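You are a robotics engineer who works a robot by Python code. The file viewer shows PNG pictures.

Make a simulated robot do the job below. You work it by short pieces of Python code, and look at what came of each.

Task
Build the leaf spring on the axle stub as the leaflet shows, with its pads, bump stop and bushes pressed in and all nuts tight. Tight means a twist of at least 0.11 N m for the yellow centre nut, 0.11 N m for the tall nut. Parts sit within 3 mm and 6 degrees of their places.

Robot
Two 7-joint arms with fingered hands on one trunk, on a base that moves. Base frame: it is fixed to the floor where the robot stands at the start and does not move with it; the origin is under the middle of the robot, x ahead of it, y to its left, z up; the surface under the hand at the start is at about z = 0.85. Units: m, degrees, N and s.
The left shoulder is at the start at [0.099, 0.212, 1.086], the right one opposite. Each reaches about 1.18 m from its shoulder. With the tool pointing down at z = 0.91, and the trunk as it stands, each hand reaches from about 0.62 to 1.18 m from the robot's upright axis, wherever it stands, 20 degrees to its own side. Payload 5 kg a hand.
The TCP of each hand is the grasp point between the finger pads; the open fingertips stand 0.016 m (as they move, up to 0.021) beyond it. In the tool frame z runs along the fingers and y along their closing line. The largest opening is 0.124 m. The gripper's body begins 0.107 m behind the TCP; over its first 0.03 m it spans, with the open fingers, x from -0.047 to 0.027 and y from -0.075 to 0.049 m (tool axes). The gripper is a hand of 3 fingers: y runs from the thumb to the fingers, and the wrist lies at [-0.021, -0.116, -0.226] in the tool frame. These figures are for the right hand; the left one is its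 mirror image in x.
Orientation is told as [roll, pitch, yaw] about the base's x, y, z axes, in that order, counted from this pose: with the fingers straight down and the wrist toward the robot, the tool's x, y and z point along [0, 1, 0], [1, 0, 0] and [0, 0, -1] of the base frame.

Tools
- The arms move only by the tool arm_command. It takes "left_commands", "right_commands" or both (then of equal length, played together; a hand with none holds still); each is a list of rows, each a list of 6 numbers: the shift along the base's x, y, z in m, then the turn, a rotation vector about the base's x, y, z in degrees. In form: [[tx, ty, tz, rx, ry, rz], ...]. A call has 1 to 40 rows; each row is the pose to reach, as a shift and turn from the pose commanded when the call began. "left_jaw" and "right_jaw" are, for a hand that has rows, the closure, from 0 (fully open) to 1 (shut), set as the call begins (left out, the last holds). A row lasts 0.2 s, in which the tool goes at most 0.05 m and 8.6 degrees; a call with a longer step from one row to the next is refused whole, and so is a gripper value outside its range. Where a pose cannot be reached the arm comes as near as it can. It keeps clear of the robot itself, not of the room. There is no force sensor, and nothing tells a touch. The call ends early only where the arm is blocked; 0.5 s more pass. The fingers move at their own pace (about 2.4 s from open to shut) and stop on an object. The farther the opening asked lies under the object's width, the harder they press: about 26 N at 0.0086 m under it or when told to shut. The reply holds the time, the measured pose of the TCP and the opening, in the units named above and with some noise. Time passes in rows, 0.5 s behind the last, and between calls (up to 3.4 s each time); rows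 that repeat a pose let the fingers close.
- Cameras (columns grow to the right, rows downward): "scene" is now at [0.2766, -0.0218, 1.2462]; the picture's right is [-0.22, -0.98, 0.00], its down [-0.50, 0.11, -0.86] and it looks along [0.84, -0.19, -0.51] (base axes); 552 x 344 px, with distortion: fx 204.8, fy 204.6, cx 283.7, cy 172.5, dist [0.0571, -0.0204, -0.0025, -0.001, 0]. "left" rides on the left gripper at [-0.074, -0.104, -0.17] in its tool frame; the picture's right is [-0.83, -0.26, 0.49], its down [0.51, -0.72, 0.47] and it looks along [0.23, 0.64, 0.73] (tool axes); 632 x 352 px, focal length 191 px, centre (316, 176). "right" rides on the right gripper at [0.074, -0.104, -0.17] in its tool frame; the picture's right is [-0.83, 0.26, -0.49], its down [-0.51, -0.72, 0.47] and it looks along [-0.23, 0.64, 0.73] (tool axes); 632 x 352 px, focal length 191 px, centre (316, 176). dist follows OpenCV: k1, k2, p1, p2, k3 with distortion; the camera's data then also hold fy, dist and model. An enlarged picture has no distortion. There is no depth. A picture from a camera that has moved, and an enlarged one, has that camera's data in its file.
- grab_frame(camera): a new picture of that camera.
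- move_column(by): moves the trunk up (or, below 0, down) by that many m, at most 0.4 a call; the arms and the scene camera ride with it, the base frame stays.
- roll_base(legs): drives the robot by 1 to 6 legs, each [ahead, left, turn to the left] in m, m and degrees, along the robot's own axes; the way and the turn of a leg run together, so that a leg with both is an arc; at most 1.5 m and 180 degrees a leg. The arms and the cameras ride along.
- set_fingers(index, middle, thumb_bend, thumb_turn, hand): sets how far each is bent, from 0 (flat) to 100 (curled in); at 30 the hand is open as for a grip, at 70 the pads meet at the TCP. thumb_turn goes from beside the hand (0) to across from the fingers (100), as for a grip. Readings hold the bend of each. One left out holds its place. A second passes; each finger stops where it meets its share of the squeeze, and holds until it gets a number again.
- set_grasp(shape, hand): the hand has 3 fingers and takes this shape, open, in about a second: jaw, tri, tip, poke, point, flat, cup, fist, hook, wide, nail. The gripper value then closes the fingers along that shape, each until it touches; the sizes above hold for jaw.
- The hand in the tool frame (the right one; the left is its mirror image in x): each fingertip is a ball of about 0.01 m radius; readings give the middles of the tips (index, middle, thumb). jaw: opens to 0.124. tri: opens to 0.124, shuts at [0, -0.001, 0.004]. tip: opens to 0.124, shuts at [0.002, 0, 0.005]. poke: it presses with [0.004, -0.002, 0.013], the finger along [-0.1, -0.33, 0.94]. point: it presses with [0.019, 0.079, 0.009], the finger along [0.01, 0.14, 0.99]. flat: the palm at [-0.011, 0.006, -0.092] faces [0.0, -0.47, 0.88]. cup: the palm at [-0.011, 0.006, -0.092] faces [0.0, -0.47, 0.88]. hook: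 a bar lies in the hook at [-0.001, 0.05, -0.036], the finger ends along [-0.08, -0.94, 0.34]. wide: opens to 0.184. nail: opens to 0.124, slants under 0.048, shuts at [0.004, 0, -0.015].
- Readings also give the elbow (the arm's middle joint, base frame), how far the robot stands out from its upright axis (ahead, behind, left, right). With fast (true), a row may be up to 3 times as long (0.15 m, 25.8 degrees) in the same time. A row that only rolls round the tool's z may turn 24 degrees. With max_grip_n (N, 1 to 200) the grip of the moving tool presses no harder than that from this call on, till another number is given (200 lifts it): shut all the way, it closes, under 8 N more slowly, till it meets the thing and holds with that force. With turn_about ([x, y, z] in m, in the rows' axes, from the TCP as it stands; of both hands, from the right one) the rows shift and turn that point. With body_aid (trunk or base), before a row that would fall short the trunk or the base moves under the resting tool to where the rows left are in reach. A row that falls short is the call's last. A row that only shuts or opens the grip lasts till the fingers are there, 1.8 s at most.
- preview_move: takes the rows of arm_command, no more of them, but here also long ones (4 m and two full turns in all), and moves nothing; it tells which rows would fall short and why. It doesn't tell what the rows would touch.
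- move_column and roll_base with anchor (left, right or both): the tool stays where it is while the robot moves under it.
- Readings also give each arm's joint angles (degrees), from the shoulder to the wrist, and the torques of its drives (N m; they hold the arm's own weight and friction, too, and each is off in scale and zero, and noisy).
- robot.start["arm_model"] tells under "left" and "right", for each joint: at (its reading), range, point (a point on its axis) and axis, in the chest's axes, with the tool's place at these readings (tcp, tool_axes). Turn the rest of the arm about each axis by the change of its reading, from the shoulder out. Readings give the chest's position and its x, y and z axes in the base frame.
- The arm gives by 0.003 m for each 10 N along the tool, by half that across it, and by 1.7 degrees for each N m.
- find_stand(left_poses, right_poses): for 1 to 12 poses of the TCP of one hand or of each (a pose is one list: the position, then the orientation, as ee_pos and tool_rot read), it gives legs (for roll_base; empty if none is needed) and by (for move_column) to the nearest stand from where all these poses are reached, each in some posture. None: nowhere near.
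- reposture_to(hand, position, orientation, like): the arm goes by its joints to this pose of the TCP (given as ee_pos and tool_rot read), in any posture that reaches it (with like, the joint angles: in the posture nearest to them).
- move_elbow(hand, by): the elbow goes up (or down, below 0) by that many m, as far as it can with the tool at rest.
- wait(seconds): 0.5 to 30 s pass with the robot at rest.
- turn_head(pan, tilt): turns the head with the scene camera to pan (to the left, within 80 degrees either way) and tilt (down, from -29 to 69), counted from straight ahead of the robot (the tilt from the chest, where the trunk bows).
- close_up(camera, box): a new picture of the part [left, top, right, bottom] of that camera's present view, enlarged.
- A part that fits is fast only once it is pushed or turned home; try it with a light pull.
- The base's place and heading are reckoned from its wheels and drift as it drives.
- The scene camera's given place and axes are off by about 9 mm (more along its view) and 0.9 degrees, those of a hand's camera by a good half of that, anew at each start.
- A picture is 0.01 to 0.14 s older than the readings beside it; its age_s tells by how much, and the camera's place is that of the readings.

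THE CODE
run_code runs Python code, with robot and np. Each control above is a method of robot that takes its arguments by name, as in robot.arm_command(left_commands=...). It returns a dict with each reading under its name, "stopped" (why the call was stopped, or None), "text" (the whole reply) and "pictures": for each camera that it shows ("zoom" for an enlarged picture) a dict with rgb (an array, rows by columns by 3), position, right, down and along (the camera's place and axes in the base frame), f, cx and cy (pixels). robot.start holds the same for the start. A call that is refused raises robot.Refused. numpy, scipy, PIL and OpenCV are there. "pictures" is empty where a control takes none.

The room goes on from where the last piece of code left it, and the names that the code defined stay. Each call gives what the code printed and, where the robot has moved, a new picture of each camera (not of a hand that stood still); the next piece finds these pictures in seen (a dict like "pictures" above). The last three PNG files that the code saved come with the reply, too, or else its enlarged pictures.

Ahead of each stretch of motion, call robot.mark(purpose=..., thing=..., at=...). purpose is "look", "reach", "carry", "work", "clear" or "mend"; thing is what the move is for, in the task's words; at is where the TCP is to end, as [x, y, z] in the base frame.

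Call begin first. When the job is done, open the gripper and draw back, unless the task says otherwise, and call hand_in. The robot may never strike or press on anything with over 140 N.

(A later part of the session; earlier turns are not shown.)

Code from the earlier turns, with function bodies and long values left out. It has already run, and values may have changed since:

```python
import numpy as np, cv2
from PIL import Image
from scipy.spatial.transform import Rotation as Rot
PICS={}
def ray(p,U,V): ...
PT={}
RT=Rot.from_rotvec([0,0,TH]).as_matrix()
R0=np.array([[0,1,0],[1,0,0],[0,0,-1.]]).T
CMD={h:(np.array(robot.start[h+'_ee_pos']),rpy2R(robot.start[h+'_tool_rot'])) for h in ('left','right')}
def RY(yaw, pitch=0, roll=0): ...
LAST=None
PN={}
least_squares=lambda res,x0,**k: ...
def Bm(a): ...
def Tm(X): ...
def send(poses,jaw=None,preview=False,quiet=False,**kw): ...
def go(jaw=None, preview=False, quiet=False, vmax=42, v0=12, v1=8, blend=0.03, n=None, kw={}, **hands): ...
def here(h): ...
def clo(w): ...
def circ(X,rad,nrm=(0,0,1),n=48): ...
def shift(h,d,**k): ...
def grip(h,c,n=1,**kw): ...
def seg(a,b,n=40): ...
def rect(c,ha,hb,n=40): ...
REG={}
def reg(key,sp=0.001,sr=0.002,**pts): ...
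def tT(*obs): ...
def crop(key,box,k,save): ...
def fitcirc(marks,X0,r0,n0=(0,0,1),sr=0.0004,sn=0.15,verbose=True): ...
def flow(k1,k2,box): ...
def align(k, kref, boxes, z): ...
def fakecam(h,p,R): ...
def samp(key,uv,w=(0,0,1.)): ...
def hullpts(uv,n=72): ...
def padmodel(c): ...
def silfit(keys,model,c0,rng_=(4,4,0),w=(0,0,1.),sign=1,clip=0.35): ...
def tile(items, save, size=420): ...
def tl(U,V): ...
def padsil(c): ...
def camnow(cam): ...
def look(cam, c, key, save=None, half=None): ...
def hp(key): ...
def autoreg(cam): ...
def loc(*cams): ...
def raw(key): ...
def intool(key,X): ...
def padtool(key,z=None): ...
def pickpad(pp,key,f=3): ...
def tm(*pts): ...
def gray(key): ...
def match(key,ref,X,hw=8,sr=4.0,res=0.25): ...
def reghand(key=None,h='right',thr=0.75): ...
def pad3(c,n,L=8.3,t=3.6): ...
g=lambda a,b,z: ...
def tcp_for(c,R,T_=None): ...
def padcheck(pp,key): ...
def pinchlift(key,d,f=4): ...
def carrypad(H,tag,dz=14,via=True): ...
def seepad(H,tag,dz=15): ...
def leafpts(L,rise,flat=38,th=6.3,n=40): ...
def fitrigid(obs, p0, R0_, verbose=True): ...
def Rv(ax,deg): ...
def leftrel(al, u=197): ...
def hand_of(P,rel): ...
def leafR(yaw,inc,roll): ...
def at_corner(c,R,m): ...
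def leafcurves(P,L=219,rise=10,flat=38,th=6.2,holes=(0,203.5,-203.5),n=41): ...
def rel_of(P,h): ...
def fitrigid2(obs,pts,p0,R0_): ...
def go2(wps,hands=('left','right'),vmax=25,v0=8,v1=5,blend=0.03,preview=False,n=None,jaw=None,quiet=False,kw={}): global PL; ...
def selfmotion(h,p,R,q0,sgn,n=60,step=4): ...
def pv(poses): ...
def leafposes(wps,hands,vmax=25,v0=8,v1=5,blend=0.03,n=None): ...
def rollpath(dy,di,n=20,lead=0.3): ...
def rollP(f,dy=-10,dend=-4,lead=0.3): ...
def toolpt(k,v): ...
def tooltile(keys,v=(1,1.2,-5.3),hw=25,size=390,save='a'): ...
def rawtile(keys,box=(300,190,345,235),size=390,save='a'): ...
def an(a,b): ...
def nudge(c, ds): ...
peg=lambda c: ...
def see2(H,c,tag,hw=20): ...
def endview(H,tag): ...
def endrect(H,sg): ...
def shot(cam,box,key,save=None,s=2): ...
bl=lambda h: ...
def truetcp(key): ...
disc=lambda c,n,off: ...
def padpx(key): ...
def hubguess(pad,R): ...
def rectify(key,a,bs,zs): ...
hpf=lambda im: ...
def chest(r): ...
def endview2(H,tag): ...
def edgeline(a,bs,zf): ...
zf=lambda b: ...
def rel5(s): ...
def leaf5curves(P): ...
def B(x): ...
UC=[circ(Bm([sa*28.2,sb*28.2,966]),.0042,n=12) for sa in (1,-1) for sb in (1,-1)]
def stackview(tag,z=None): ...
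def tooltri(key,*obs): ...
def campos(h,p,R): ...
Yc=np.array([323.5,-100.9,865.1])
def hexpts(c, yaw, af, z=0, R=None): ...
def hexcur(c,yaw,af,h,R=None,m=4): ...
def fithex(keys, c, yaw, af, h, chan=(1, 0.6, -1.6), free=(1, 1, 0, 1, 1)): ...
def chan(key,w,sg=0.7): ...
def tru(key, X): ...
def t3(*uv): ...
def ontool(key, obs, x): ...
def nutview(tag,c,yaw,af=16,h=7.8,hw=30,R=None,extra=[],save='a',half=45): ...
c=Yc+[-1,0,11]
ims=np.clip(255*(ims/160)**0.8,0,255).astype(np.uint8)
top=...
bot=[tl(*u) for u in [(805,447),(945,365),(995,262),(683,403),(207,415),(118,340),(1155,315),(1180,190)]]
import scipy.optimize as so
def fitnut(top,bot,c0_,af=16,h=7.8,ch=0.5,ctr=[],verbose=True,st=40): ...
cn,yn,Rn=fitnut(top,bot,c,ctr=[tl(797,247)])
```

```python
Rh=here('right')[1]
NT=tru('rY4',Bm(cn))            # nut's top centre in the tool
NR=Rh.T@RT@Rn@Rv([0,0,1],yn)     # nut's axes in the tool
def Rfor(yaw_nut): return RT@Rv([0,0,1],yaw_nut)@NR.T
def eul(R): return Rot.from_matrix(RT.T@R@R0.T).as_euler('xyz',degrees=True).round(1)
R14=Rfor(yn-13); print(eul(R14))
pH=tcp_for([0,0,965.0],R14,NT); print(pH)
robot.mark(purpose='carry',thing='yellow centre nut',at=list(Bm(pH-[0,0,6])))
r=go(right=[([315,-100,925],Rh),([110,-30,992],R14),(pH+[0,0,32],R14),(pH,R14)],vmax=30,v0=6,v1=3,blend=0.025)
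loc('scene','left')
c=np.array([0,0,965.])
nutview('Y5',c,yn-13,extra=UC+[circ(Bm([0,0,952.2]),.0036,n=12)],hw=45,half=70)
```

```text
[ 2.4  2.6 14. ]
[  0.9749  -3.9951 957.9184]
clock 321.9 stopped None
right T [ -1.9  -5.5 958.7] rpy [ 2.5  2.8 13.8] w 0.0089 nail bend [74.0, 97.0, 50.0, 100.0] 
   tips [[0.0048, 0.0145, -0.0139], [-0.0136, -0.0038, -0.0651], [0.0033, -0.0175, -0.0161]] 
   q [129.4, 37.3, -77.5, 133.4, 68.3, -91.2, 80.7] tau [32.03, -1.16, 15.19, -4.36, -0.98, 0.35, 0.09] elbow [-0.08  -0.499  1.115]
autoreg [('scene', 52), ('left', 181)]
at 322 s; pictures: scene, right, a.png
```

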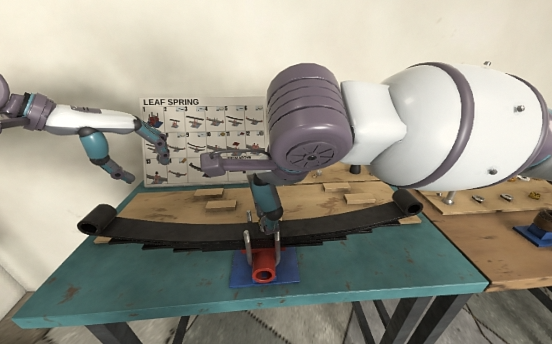

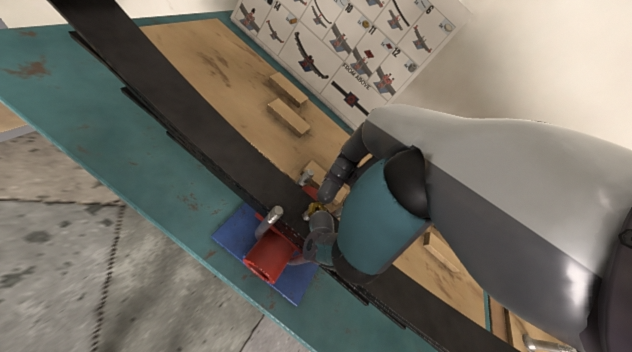

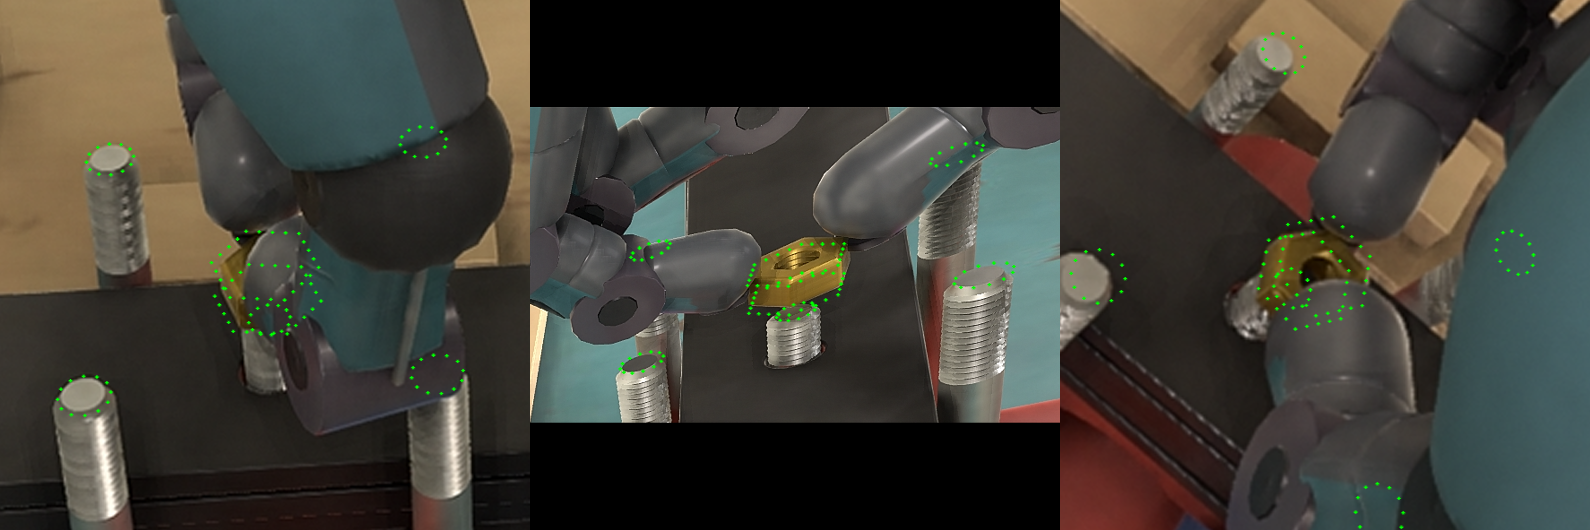

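```python
def bright(f='a.png',g=0.8,m=190):
    ims=np.array(Image.open(f)).astype(float); Image.fromarray(np.clip(255*(ims/m)**g,0,255).astype(np.uint8)).save(f)
reg('rY5',sp=0.003,UBL=tl(1274,55)[1:],UFL=tl(1082,277)[1:])
REG.pop(PICS['lY5']['pose'],None)
reg('lY5',sp=0.002,sr=0.005,UBL=tl(641,365)[1:],UFL=tl(981,275)[1:])
print('true tcp',truetcp('rY5').round(1))
tile([(k+'Y5',[0,0,960],19,[circ(Bm([0,0,952.2]),.0036,n=12),circ(Bm([0,0,941.5]),.005,n=12)]) for k in 'slr'],'a',size=530); bright()
```

```text
reg rY5 [ 1.2 -2.2 -0.  -0.1 -0.   1.4] res 1.6
reg lY5 [ 0.5 -0.7 -0.3 -2.9 -7.2 -2.7] res 0.9
true tcp [ -0.3  -5.9 959.1]
at 322 s; pictures: a.png
```

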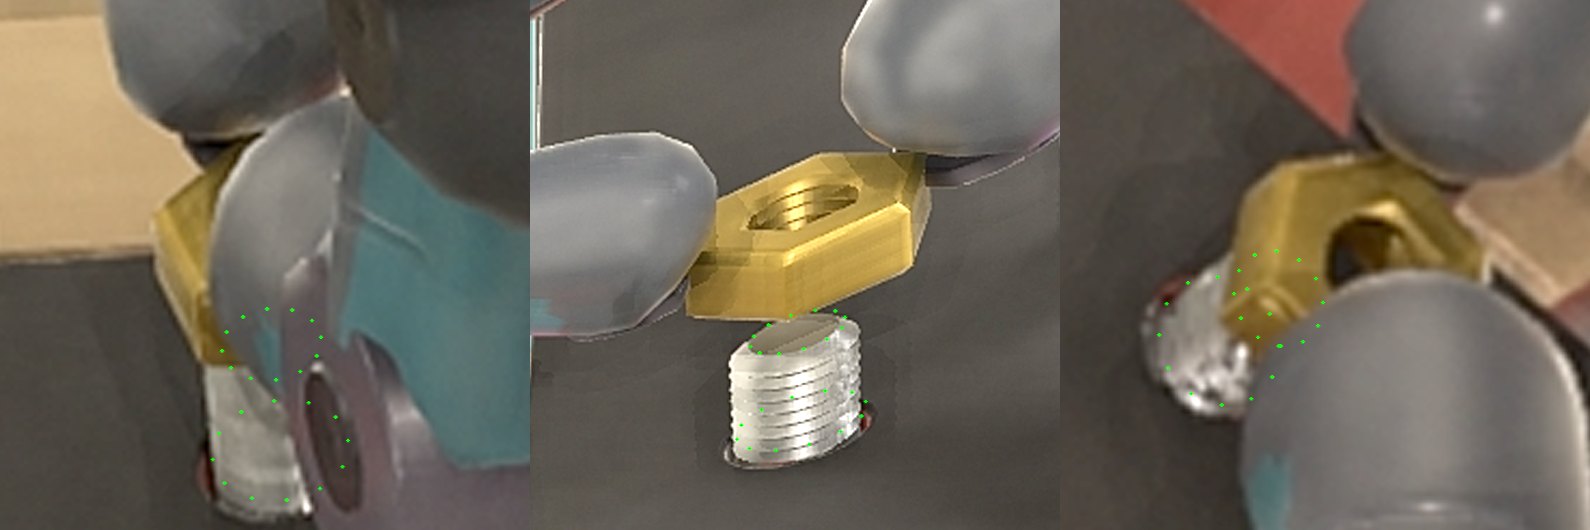

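```python
reg('lY5',sp=0.002,sr=0.005,CB=tl(793,336)[1:])
top=[tl(*u) for u in [(820,153),(918,155),(903,207),(785,252),(690,255),(157,215),(1280,168),(1385,153),(1487,265),(1268,307)]]
bot=[tl(*u) for u in [(910,267),(785,318),(690,314),(928,208),(158,280),(205,362),(1250,190),(1223,318),(1257,352)]]
cn,yn,Rn=fitnut(top,bot,[0,0,965],ctr=[tl(802,206)])
print('in tool',tru('rY5',Bm(cn)),'was',NT); print('bottom centre',(cn+Rn@[0,0,-7.8]).round(1))
tile([(k+'Y5',[0,0,960],19,hexcur(cn,yn,16,7.8,Rn)+[circ(Bm([0,0,952.2]),.0036,n=12),circ(Bm([0,0,940.3]),.005,n=12)]) for k in 'slr'],'a',size=530); bright()
```

```text
reg lY5 [ 2.6 -1.2 -1.5 -5.1 -3.4 -8. ] res 1.4
nut [ -1.   -1.6 966.1] yaw 50.8 tilt about a,b [-0.9 -0.1] rms 1.05
in tool [ 4.6 -0.  -6.8] was [ 4.4 -0.3 -6.9]
bottom centre [ -1.   -1.8 958.3]
at 322 s; pictures: a.png
```

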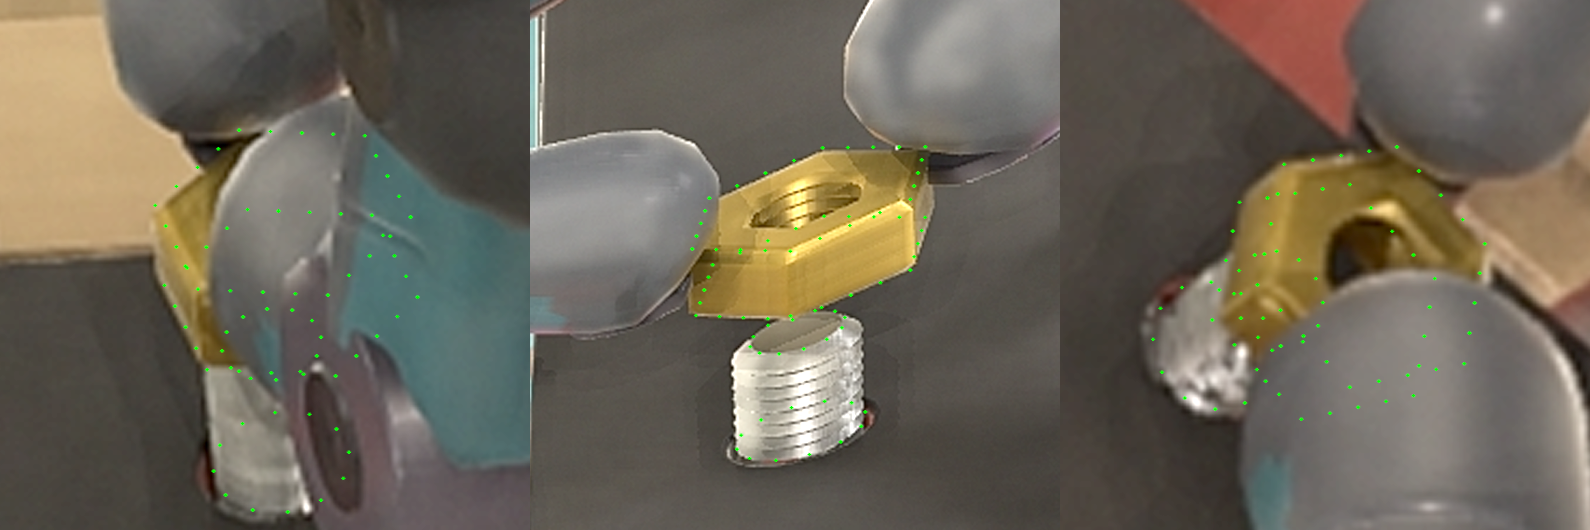

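```python
NT=tru('rY5',Bm(cn)); NR=PICS['rY5']['tcp'][1].T@RT@Rn@Rv([0,0,1],yn)
r=shift('right',[1.0,1.7,-4.4],vmax=3,v0=3,v1=2)
def cview(tag,hw=19,cur=[],c=[0,0,955],half=70):
    loc('scene','left'); c=np.array(c,float)
    look('right',c,'r'+tag,half=half); look('left',c,'l'+tag); look('scene',c,'s'+tag)
    for cam,ref in (('r',RREF[0]),('l','lY5')):
        k=cam+tag; pts={}
        for n in ['UBL','UFL']+(['UFR','UBR'] if cam=='r' else []):
            try: m=match(k,ref,PT[n],hw=6)
            except Exception as e: m=None
            if m and m[1]>0.8: pts[n]=m[0]
        if len(pts)>=2:
            REG.pop(PICS[k]['pose'],None); reg(k,sp=0.002,sr=0.004 if cam=='l' else 0.002,**pts)
        else: print(cam,'no match',pts)
    tile([(k+tag,c,hw,cur) for k in 'slr'],'a',size=530); bright()
RREF=['rY5']
BOLT=[circ(Bm([0,0,952.2]),.0036,n=12),circ(Bm([0,0,940.3]),.005,n=12)]
cview('Y6',cur=BOLT+hexcur([0,0,961.7],yn,16,7.8))
print(truetcp('rY6'), Tm(Bm(truetcp('rY6'))+PICS['rY6']['tcp'][1]@NT/1000))
```

```text
clock 322.7 stopped None
right T [  1.   -2.8 955.8] rpy [ 2.5  2.8 13.8] w 0.0089 nail bend [74.0, 97.0, 50.0, 100.0] 
   tips [[0.0048, 0.0145, -0.0139], [-0.0136, -0.0038, -0.0651], [0.0033, -0.0175, -0.0161]] 
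   q [129.1, 37.0, -77.8, 133.1, 67.8, -91.0, 80.6] tau [31.45, -1.12, 15.37, -3.68, -1.14, 0.31, 0.06] elbow [-0.078 -0.493  1.112]
autoreg [('scene', 49), ('left', 167)]
reg rY6 [-1.5  0.6  7.1  0.3  1.3 -0.3] res 7.9
reg lY6 [ 0.5 -1.  -0.4 -2.2 -5.  -1.8] res 1.0
[ -1.7638  -4.0886 961.6446] [ -2.458    0.1677 968.6304]
at 323 s; pictures: scene, right, a.png
```

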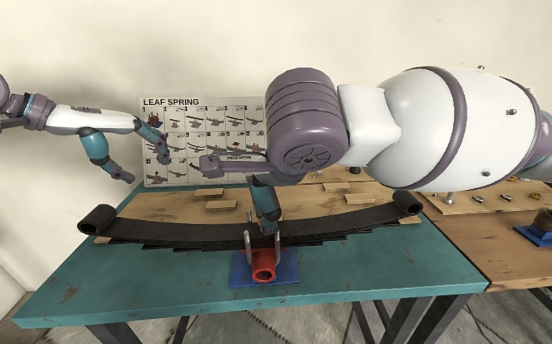

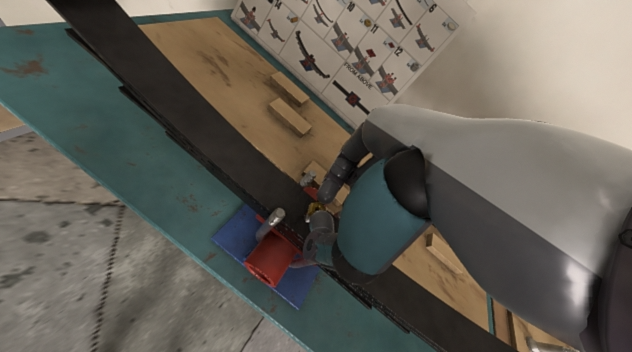

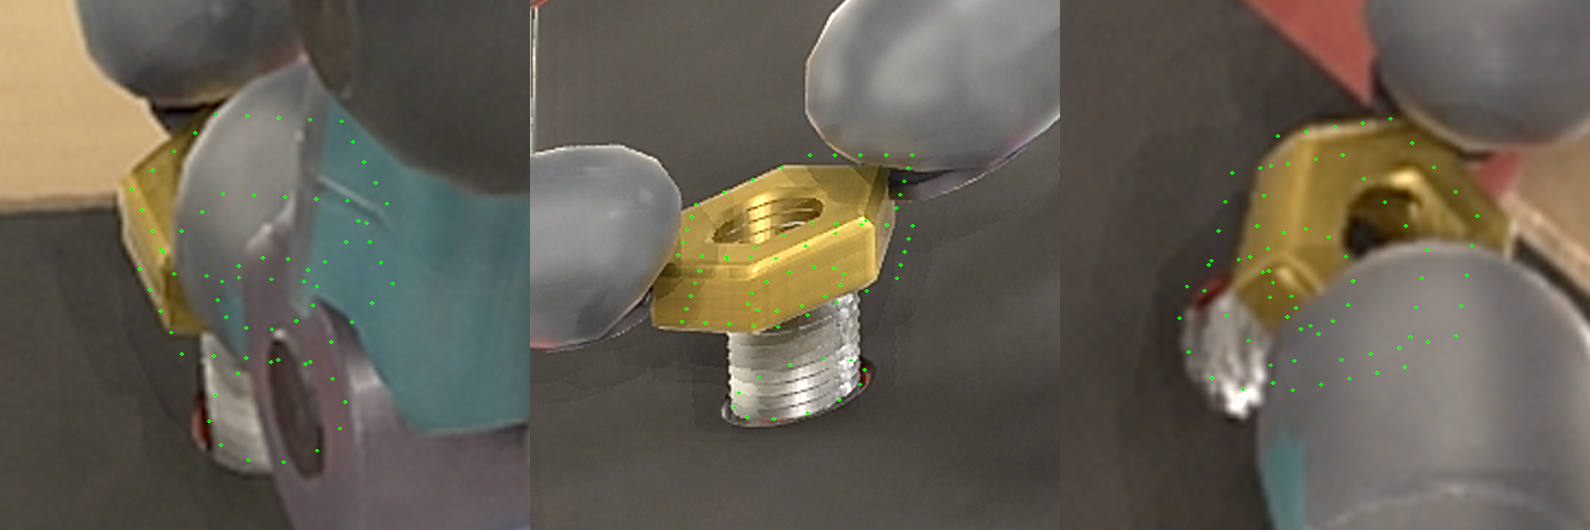

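```python
top=[tl(*u) for u in [(783,166),(886,168),(868,222),(750,266),(652,268),(120,190),(1300,128),(1400,118),(1510,232),(1285,270)]]
bot=[tl(*u) for u in [(876,282),(750,331),(654,326),(893,222),(123,243),(168,328),(1262,163),(1235,290),(1268,325)]]
def regU(k,ref,names,sr=0.002):
    pts={}
    for n in names:
        m=match(k,ref,PT[n],hw=5)
        if m and m[1]>0.75: pts[n]=m[0]
    REG.pop(PICS[k]['pose'],None); reg(k,sp=0.002,sr=sr,**pts); return list(pts)
PN.pop(PICS['rY6']['pose']); print(regU('rY6','rY5',['UBL','UFL']))
cn,yn,Rn=fitnut(top,bot,[1,1,962],ctr=[tl(767,220)])
print('in tool',tru('rY6',Bm(cn)),'was',NT); print('bottom centre',(cn+Rn@[0,0,-7.8]).round(1), truetcp('rY6'), here('right')[0])
tile([(k+'Y6',[0,0,955],19,hexcur(cn,yn,16,7.8,Rn)+BOLT) for k in 'slr'],'a',size=530); bright()
```

```text
reg rY6 [ 2.2 -0.2  0.6 -0.  -0.3  0.4] res 0.4
['UBL', 'UFL']
nut [  1.7   0.8 962. ] yaw 51.1 tilt about a,b [-0.9  0.1] rms 1.06
in tool [ 4.4  0.1 -6.5] was [ 4.6 -0.  -6.8]
bottom centre [  1.7   0.7 954.2] [  2.2636  -3.3086 955.252 ] [  1.9749  -2.2951 953.5184]
at 323 s; pictures: a.png
```

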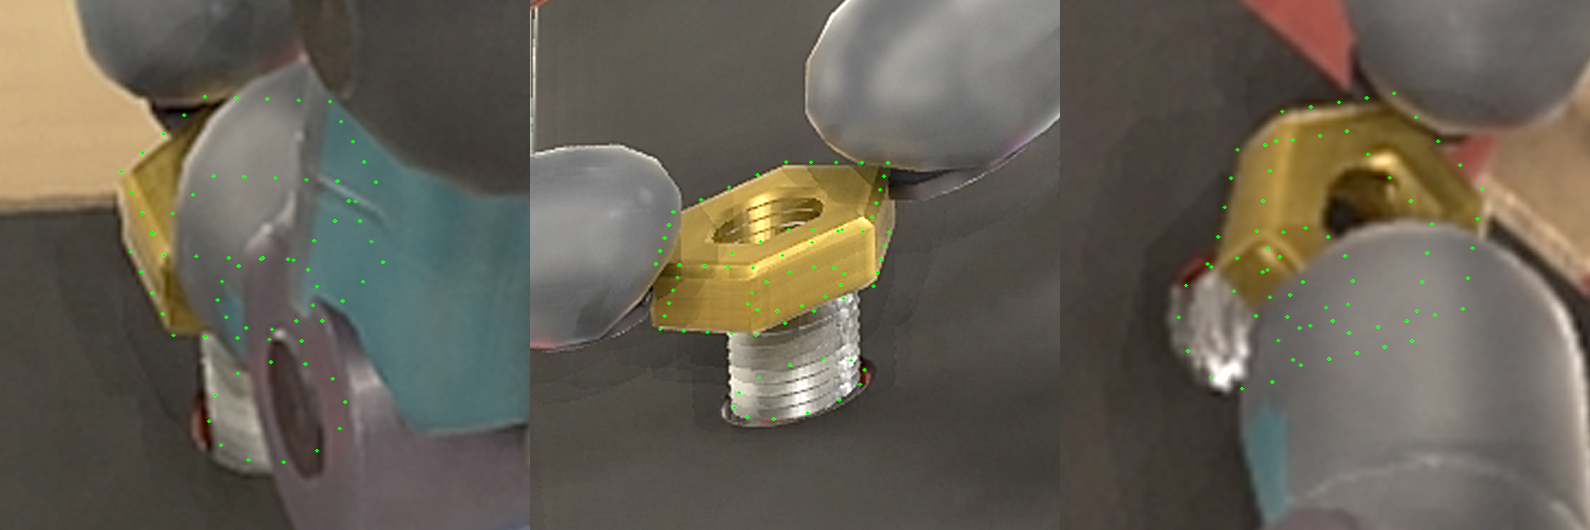

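```python
def cview(tag,hw=19,cur=[],c=[0,0,955],half=70,rn=['UBL','UFL'],ln=['UBL','UFL'],save='a'):
    loc('scene','left'); c=np.array(c,float)
    look('right',c,'r'+tag,half=half); look('left',c,'l'+tag); look('scene',c,'s'+tag)
    if rn: regU('r'+tag,RREF[0],rn)
    if ln: regU('l'+tag,'lY5',ln,0.004)
    tile([(k+tag,c,hw,cur) for k in 'slr'],save,size=530); bright(save+'.png')
def nutnow(tag): return Tm(Bm(truetcp('r'+tag))+PICS['r'+tag]['tcp'][1]@NT/1000).round(1)
r=shift('right',[-1.4,-0.6,-1.5],vmax=2,v0=2,v1=2,n=2)
cview('Y7',cur=BOLT+hexcur([0,0,960.5],yn,16,7.8))
print(nutnow('Y7'))
```

```text
clock 323.1 stopped None
right T [ -1.2  -2.4 954.8] rpy [ 2.5  2.8 13.8] w 0.0089 nail bend [74.0, 97.0, 50.0, 100.0] 
   tips [[0.0048, 0.0145, -0.0139], [-0.0136, -0.0038, -0.0651], [0.0033, -0.0175, -0.0161]] 
   q [129.0, 37.0, -77.8, 133.3, 67.6, -91.0, 80.8] tau [32.23, -1.59, 14.44, -3.29, -1.14, 0.24, 0.2] elbow [-0.078 -0.493  1.112]
autoreg [('scene', 45), ('left', 172)]
reg rY7 [ 2.1 -1.  -0.5 -0.1 -0.1  0.4] res 0.6
reg lY7 [ 0.7 -0.7 -0.1 -2.4 -5.6 -2.2] res 1.1
[  0.1   0.9 961.4]
at 323 s; pictures: scene, a.png
```

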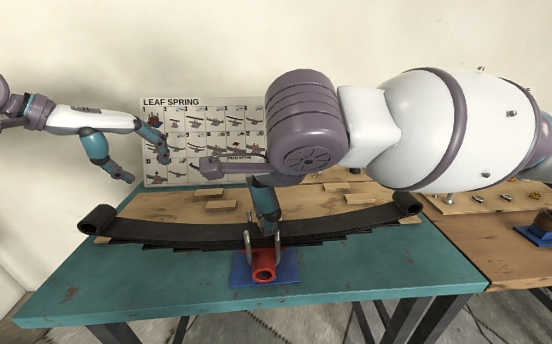

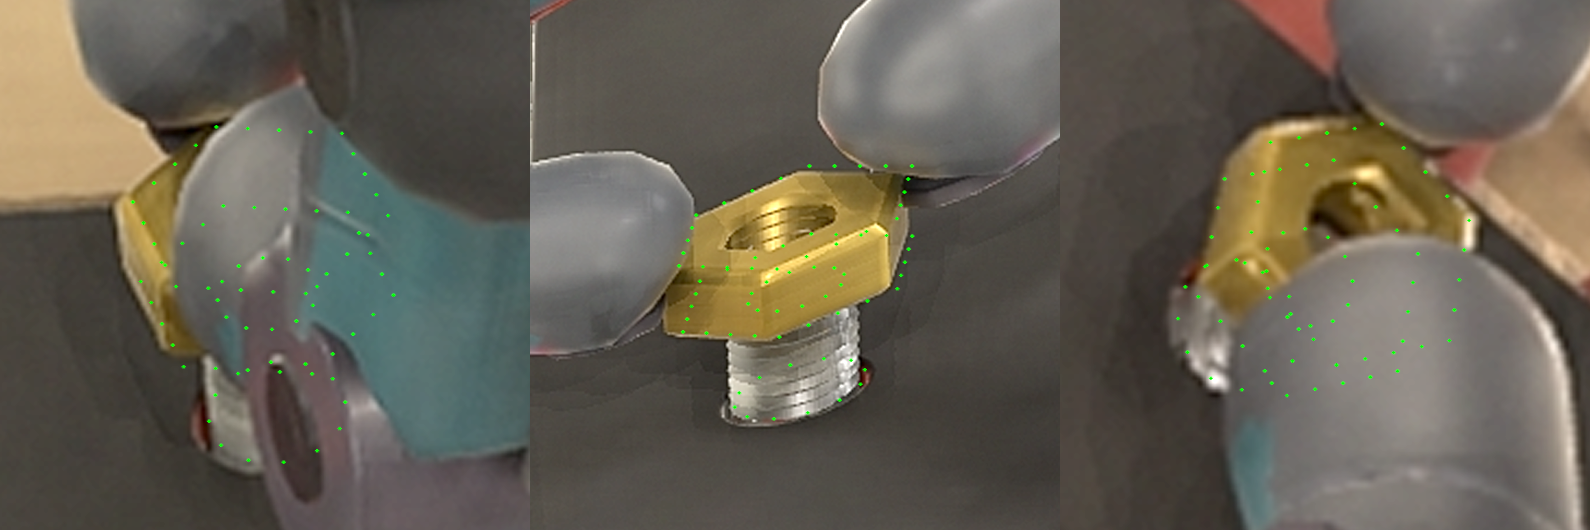

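```python
r=shift('right',[-0.4,-0.8,-2.2],vmax=2,v0=2,v1=2,n=2)
cview('Y8',cur=BOLT+hexcur([0,0,959],yn,16,7.8))
print(nutnow('Y8'))
```

```text
clock 324.0 stopped None
right T [ -1.9  -2.8 951. ] rpy [ 2.5  2.8 13.8] w 0.009 nail bend [74.0, 97.0, 50.0, 100.0] 
   tips [[0.0048, 0.0145, -0.0139], [-0.0136, -0.0038, -0.0651], [0.0033, -0.0175, -0.0161]] 
   q [128.9, 37.1, -78.6, 133.5, 67.0, -90.6, 81.2] tau [32.14, -0.81, 14.43, -2.6, -0.85, 0.32, -0.17] elbow [-0.08  -0.496  1.116]
autoreg [('scene', 37), ('left', 161)]
reg rY8 [ 1.3 -1.7  0.3 -0.2 -0.1  0.3] res 0.5
reg lY8 [ 1.8 -0.3 -0.9  0.7 -1.8  2.1] res 0.0
[ -0.8   0.7 958.4]
at 324 s; pictures: scene, a.png
```

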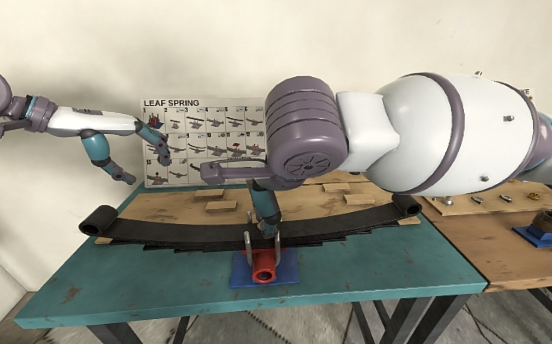

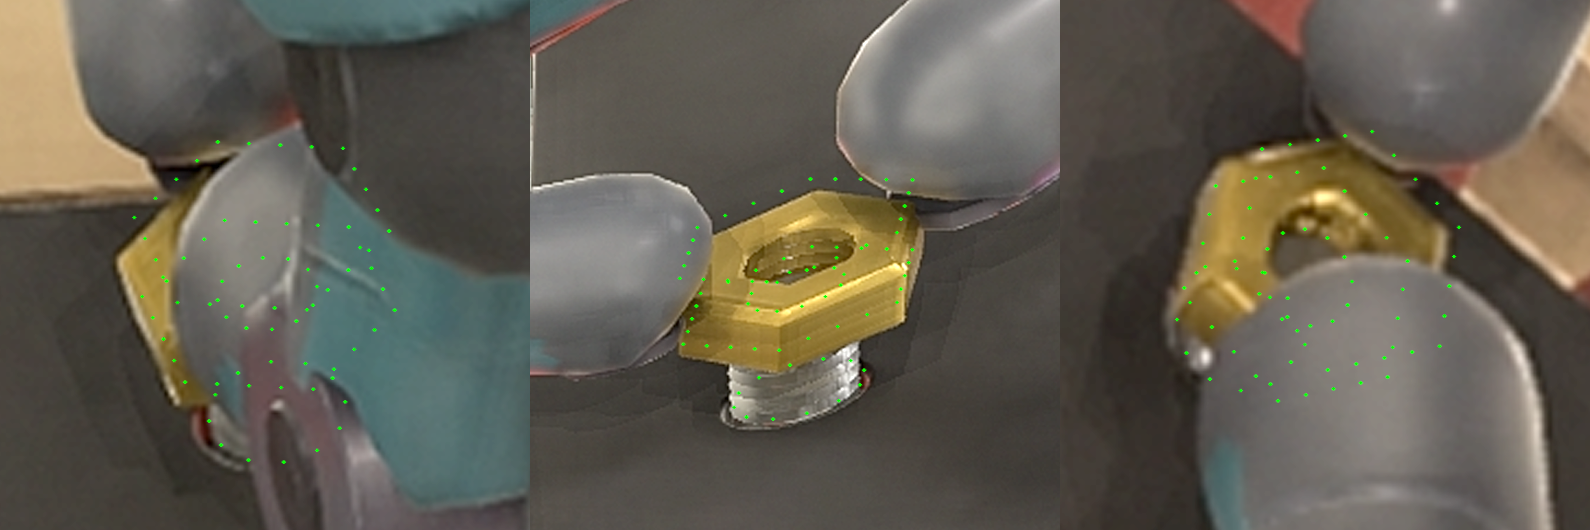

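```python
top=[tl(*u) for u in [(815,192),(912,205),(897,266),(778,306),(683,297),(118,260),(1222,162),(1335,140),(1445,228),(1215,290)]]
bot=[tl(*u) for u in [(903,320),(778,371),(682,354),(922,250),(122,280),(175,404),(1197,200),(1175,315),(1205,345)]]
REG.pop(PICS['lY8']['pose'],None)
tile([('lY8',[0,0,955],45,UC+BOLT),('rY8',[0,0,955],50,UC+BOLT)],'b',size=780)
cn,yn,Rn=fitnut(top,bot,[0,0,958],ctr=[('lY8',)+top[0][1:]][:0])
print('in tool',tru('rY8',Bm(cn)),'was',NT); print('bottom centre',(cn+Rn@[0,0,-7.8]).round(1), truetcp('rY8'), here('right')[0])
tile([(k+'Y8',[0,0,955],19,hexcur(cn,yn,16,7.8,Rn)+BOLT) for k in 'slr'],'a',size=530); bright()
```

```text
nut [ -0.6   1.4 957.6] yaw 52.6 tilt about a,b [-7.4 -3.7] rms 1.21
in tool [ 5.2  0.4 -6. ] was [ 4.6 -0.  -6.8]
bottom centre [ -0.1   0.4 949.9] [ -0.1031  -3.5853 951.3979] [  0.1749  -3.6951 949.8184]
at 324 s; pictures: b.png, a.png
```

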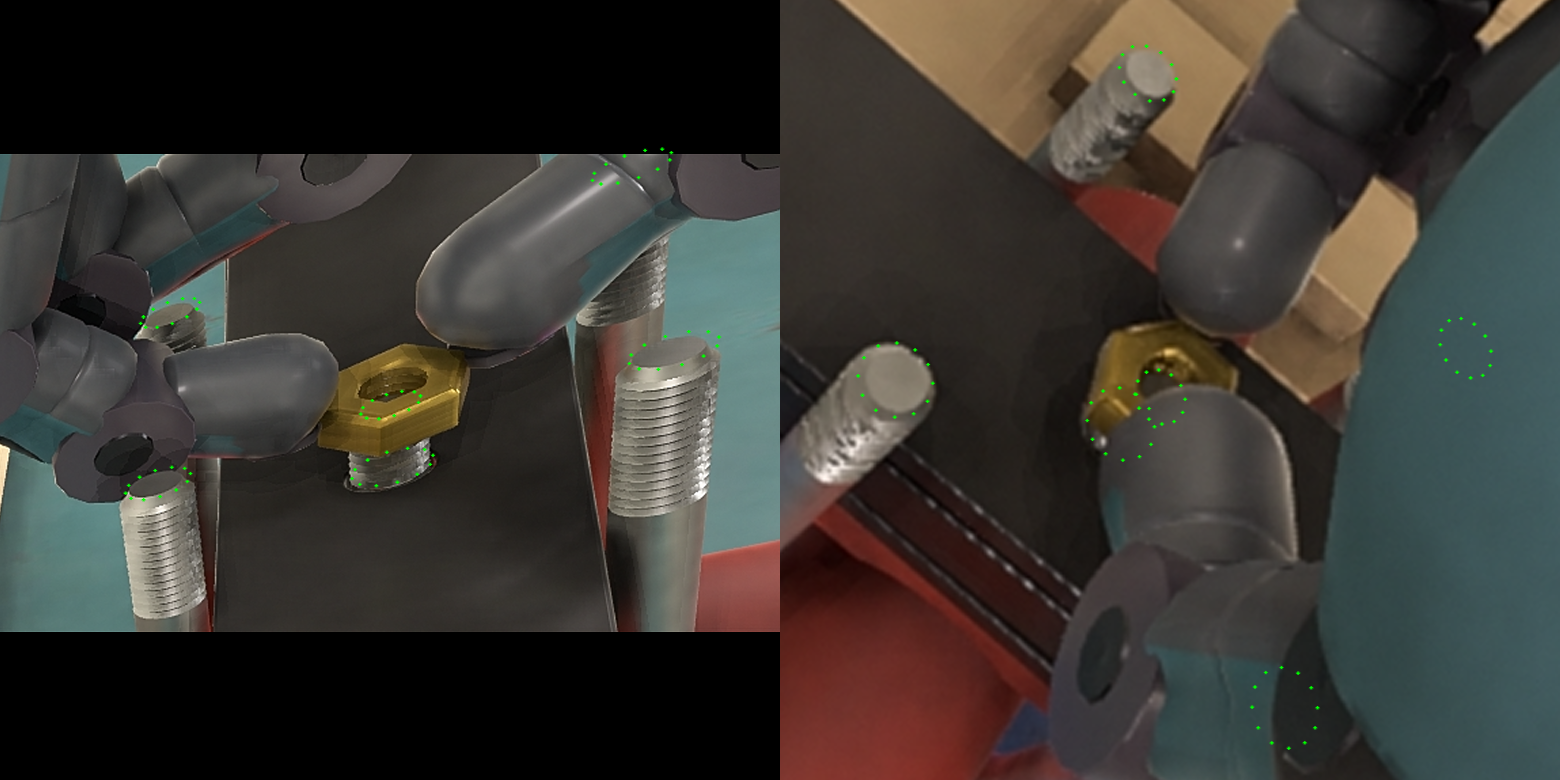

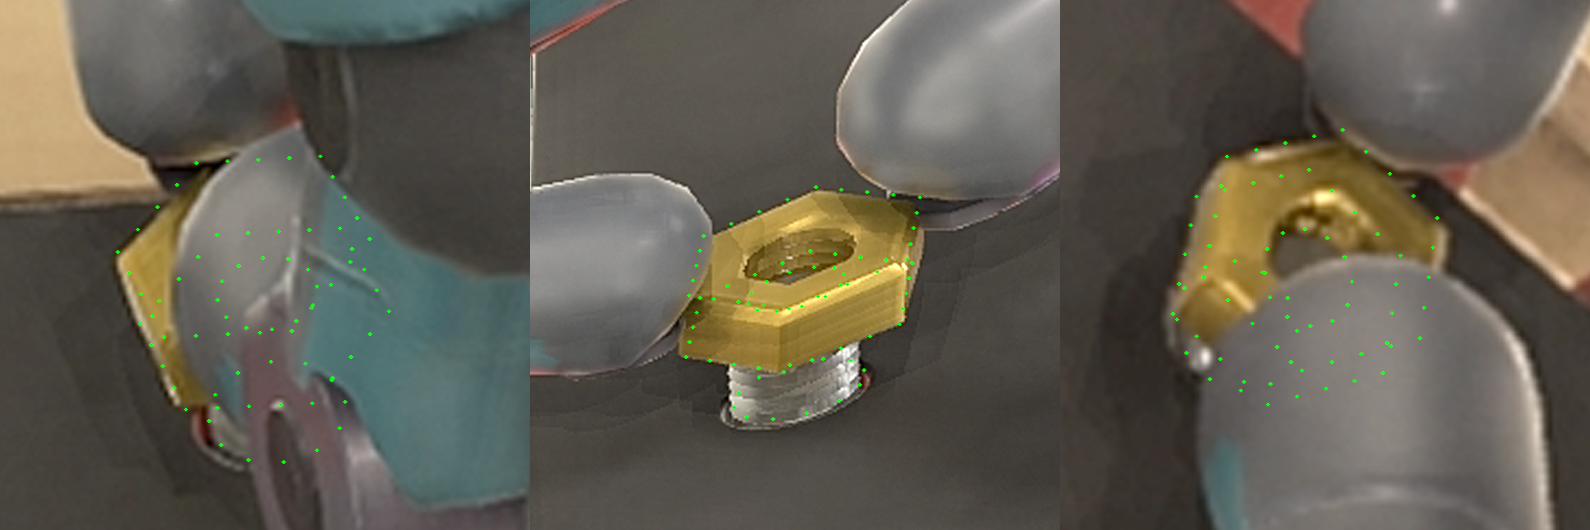

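```python
def arc(h,c,deg,n,d=(0,0,0),d0=(0,0,0)):
    # turn about the vertical through table point c (mm); d: shift spread over the rows; d0: shift at once
    p,R=here(h); c=np.array([c[0],c[1],0.]); out=[]
    for i in range(1,n+1):
        t=i/n; Q=Rv([0,0,1],deg*t)
        out.append((Bm(c+Q@(p-c)+np.array(d0)+np.array(d)*t),RT@Q@RT.T@R))
    return out
pc_=Tm(CMD['right'][0]+CMD['right'][1]@NT/1000); print(pc_)
robot.mark(purpose='work',thing='yellow centre nut',at=list(CMD['right'][0]))
r=send({'right':arc('right',pc_,-30,4,d=(0,0,-0.2),d0=(0.4,-0.9,0))})
cview('Y9',cur=BOLT,rn=None)
```

```text
[ -0.5625   0.5693 956.7949]
clock 325.2 stopped None
right T [ -2.   -3.7 951. ] rpy [  2.3   2.6 -16.3] w 0.0053 nail bend [75.0, 99.0, 51.0, 100.0] 
   tips [[0.0061, 0.0102, -0.0153], [-0.0127, -0.0031, -0.0673], [0.0023, -0.0132, -0.0177]] 
   q [137.7, 30.1, -87.0, 132.0, 71.3, -103.3, 114.8] tau [32.02, -0.31, 15.59, -3.55, -1.24, -0.26, 0.11] elbow [-0.056 -0.443  1.176]
autoreg [('scene', 35), ('left', 159)]
reg lY9 [ 1.8 -0.2 -0.6  0.5 -1.5  2.1] res 0.0
at 325 s; pictures: scene, right, a.png
```

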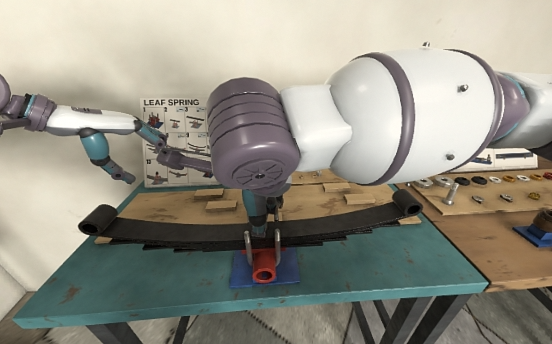

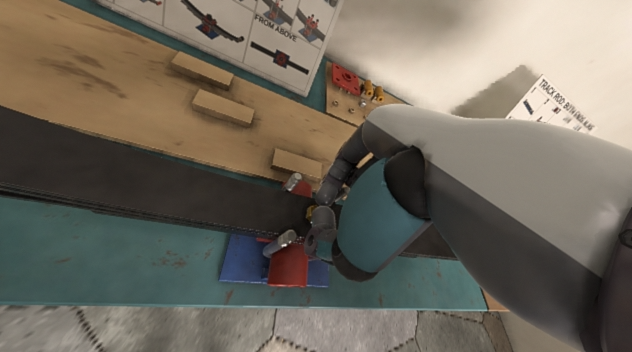

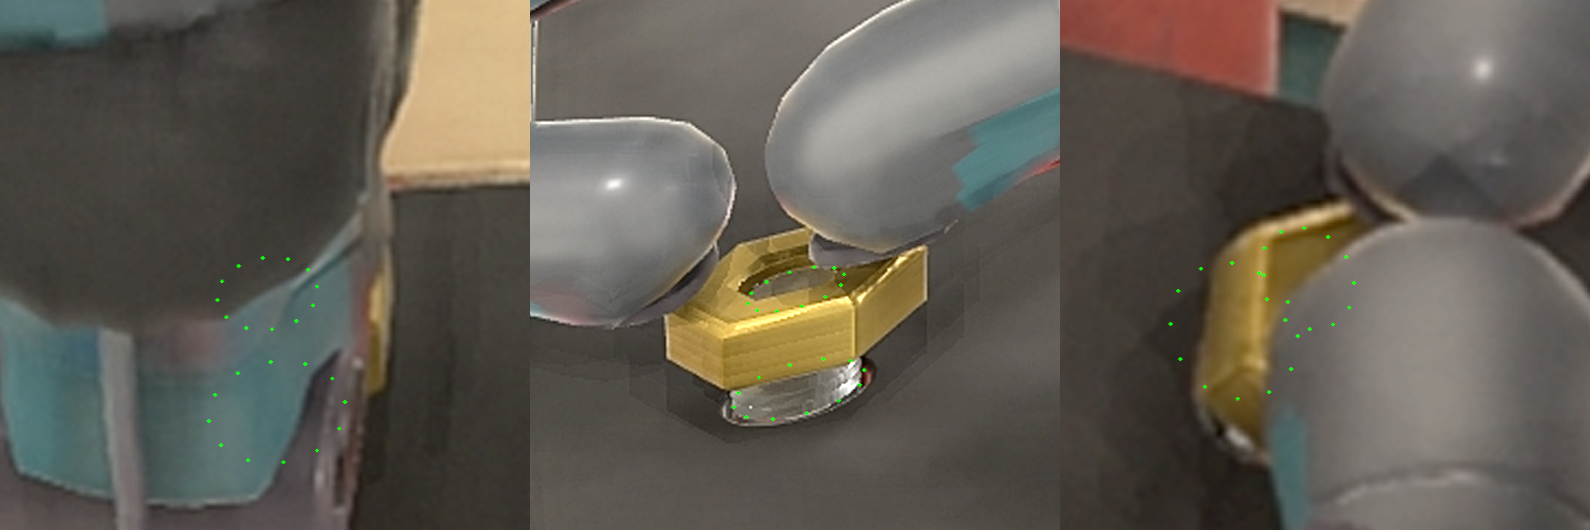

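```python
def fitax(top,bot,ax=(0,0),z0=954,af=16,h=7.8,ch=0.5,ctr=[]):
    rs=[[ (lambda C,d:(Tm(C),d@RT/np.linalg.norm(d)))(*ray(*o)) for o in L] for L in (top,bot,ctr)]
    def res(x):
        c=np.array([ax[0]+x[2],ax[1]+x[3],x[0]]); o=[]
        for L,H_ in zip(rs,(hexpts(c,x[1],af-ch,-ch*.5),hexpts(c,x[1],af-ch,-h+ch*.5),c[None])):
            for C,d in L:
                D=H_-c+c-C; e=D-np.outer(D@d,d); o.append(e[np.argmin((e**2).sum(1))])
        return np.concatenate(o+[x[2:3]*1,x[3:4]*5])
    s=min([so.least_squares(res,[z0,y0,0,0],loss='soft_l1',f_scale=.4) for y0 in range(0,60,15)],key=lambda s:s.cost)
    print('top z %.2f yaw %.1f off'%(s.x[0],s.x[1]%60),s.x[2:].round(1),'rms',round(np.sqrt(np.mean(s.fun**2)*3),2)); return s.x[0],s.x[1]%60
top=[tl(*u) for u in [(667,311),(724,334),(856,300),(926,249),(738,243)]]
bot=[tl(*u) for u in [(667,360),(723,388),(855,358),(927,299)]]
zY,yY=fitax(top,bot)
tile([('lY9',[0,0,950],16,hexcur([0,0,zY],yY,16,7.8)+BOLT),('lY9',[0,0,955],45,UC+BOLT)],'a',size=780); bright()
```

```text
top z 954.53 yaw 26.5 off [0.2 0. ] rms 0.76
at 325 s; pictures: a.png
```

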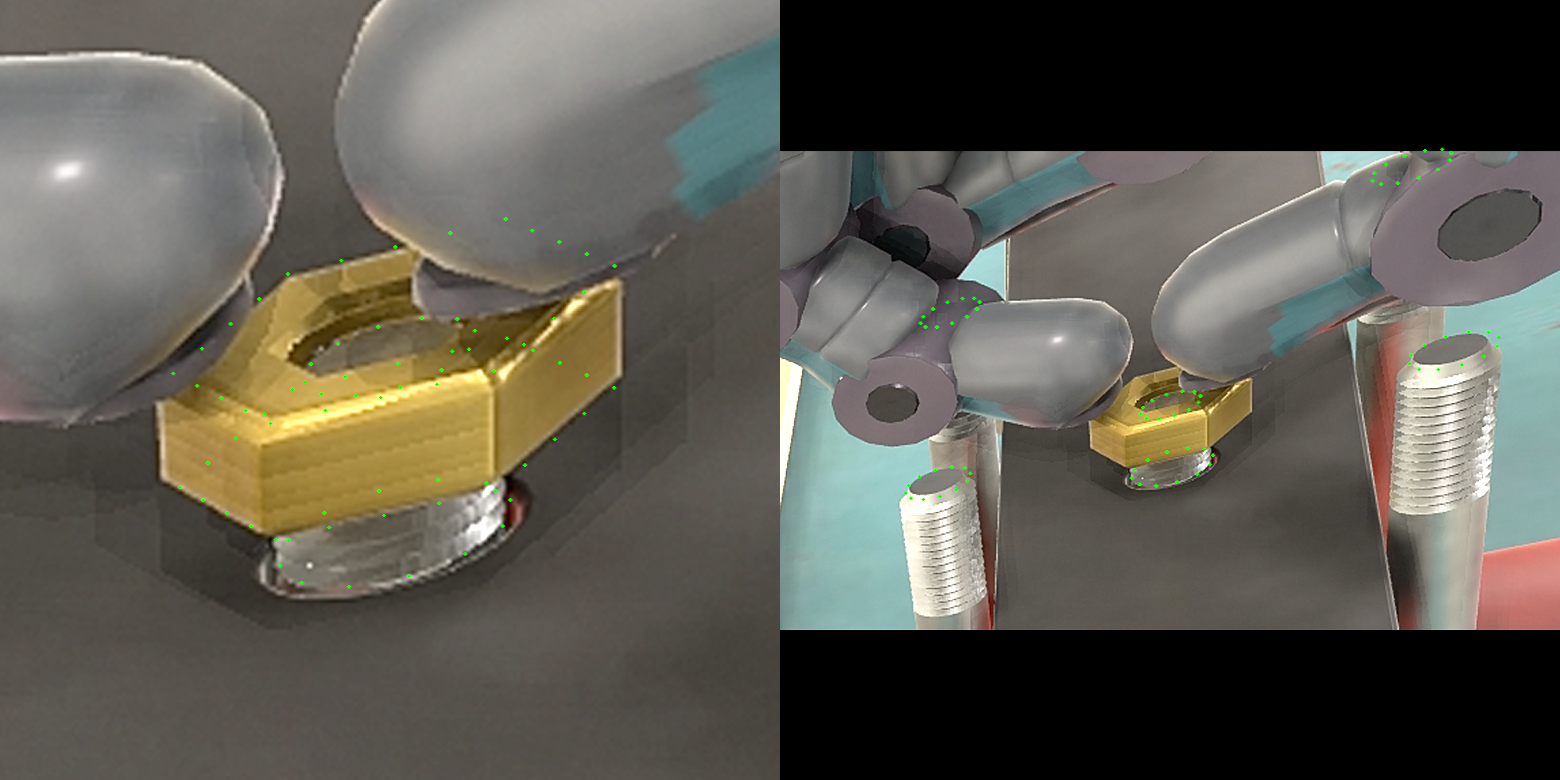

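```python
def ontool2(obs,x,h='right'):
    t=np.array(LAST[h+'_ee_pos'])+RT@np.array([1.5,-0.5,0.3])/1000; R=CMD[h][1]; C,d=ray(*obs); s=(x/1000-(C-t)@R[:,0])/(d@R[:,0]); X=C+s*d; return Tm(X).round(1),((X-t)@R*1000).round(1)
look('left',[0,0,985],'lY9b',half=55)
for nm,uv,x in [('index hub',(892,403),6+11.5),('thumb hub',(1488,228),2.5+12),('middle PIP',(905,245),-12+11.5),('index ball',(1088,352),6),('thumb ball',(1215,315),2.5),('thumb nail',(1190,380),2.5+3),('index nail',(1118,385),6+2)]:
    print(nm,ontool2(tl(*uv),x))
tile([('lY9b',[0,0,980],70,UC+BOLT)],'a',size=1000); bright()
```

```text
index hub (array([ 35. ,   3. , 968.8]), array([ 17.5,  31.3, -18.2]))
thumb hub (array([-31.5,  18.7, 977.8]), array([ 14.5, -37.3, -24.3]))
middle PIP (array([ 32.2, -15.8, 987.4]), array([ -0.5,  33. , -37.7]))
index ball (array([  9.6,  -1.5, 965.2]), array([  6. ,   8.4, -14.1]))
thumb ball (array([ -5.4,  -0.8, 965.7]), array([  2.5,  -6.3, -14. ]))
thumb nail (array([ -2.3,   1.8, 956.9]), array([ 5.5, -3.7, -5.2]))
index nail (array([  6.2,   1.8, 959.6]), array([ 8. ,  4.4, -8.2]))
at 325 s; pictures: a.png
```

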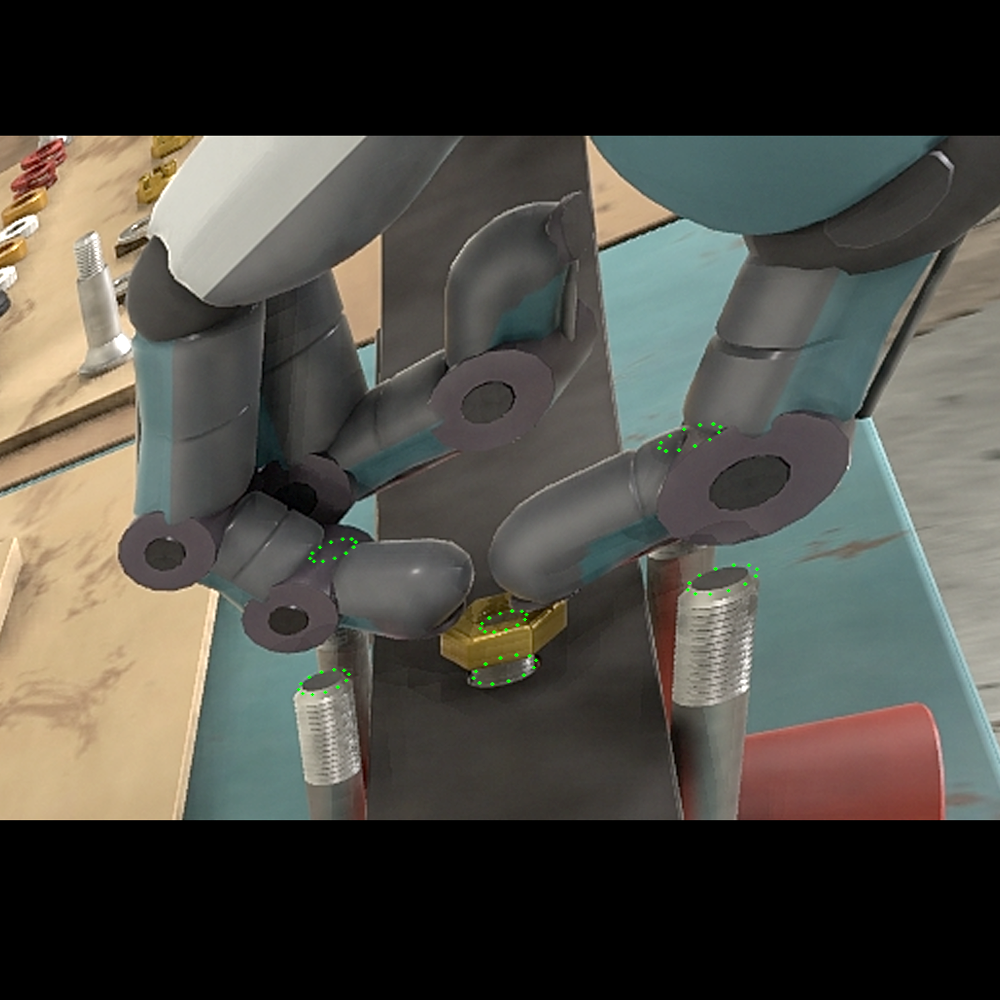

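```python
PINCH=np.array([3.8,-0.6,-16.0])   # point between the two fingertips, tool frame
OFFR=np.array([0.2,-0.1,-1.4])      # command minus true, at the stub
def RS(y): return RY(y,-3,-5)
def spose(y,zb,c=(0,0)): R=RS(y); return tcp_for([c[0],c[1],zb],R,PINCH)+OFFR,R
r=grip('right',clo(24),max_grip_n=10,quiet=True)
p1,R1_=spose(12,963); p2,R2_=spose(12,954.3)
r=go(right=[(p1,R1_),(p2,R2_)],vmax=40,v0=20,v1=4,blend=0.004)
cview('Y10',cur=BOLT+hexcur([0,0,zY],yY,16,7.8)+UC,hw=42)
print(truetcp('rY10'),here('right')[0])
```

```text
clock 327.8 stopped None
right T [ -0.2  -4.4 938.5] rpy [-4.8 -2.8 11.7] w 0.0236 nail bend [72.0, 93.0, 50.0, 100.0] 
   tips [[0.0049, 0.0219, -0.0138], [-0.0122, -0.0047, -0.0575], [0.0027, -0.0231, -0.0163]] 
   q [139.9, 34.0, -92.1, 135.9, 62.1, -89.8, 88.9] tau [30.48, -1.93, 13.91, -3.82, -1.11, -0.16, 0.04] elbow [-0.076 -0.47   1.185]
autoreg [('scene', 49), ('left', 146)]
reg rY10 [ 0.7 -0.9  0.8 -0.2 -0.2 -0. ] res 0.1
reg lY10 [ 1.9 -0.4 -0.9  0.7 -1.9  2.2] res 0.0
[  2.2379  -5.3968 938.8369] [  2.6621  -4.8724 937.3449]
at 328 s; pictures: scene, right, a.png
```

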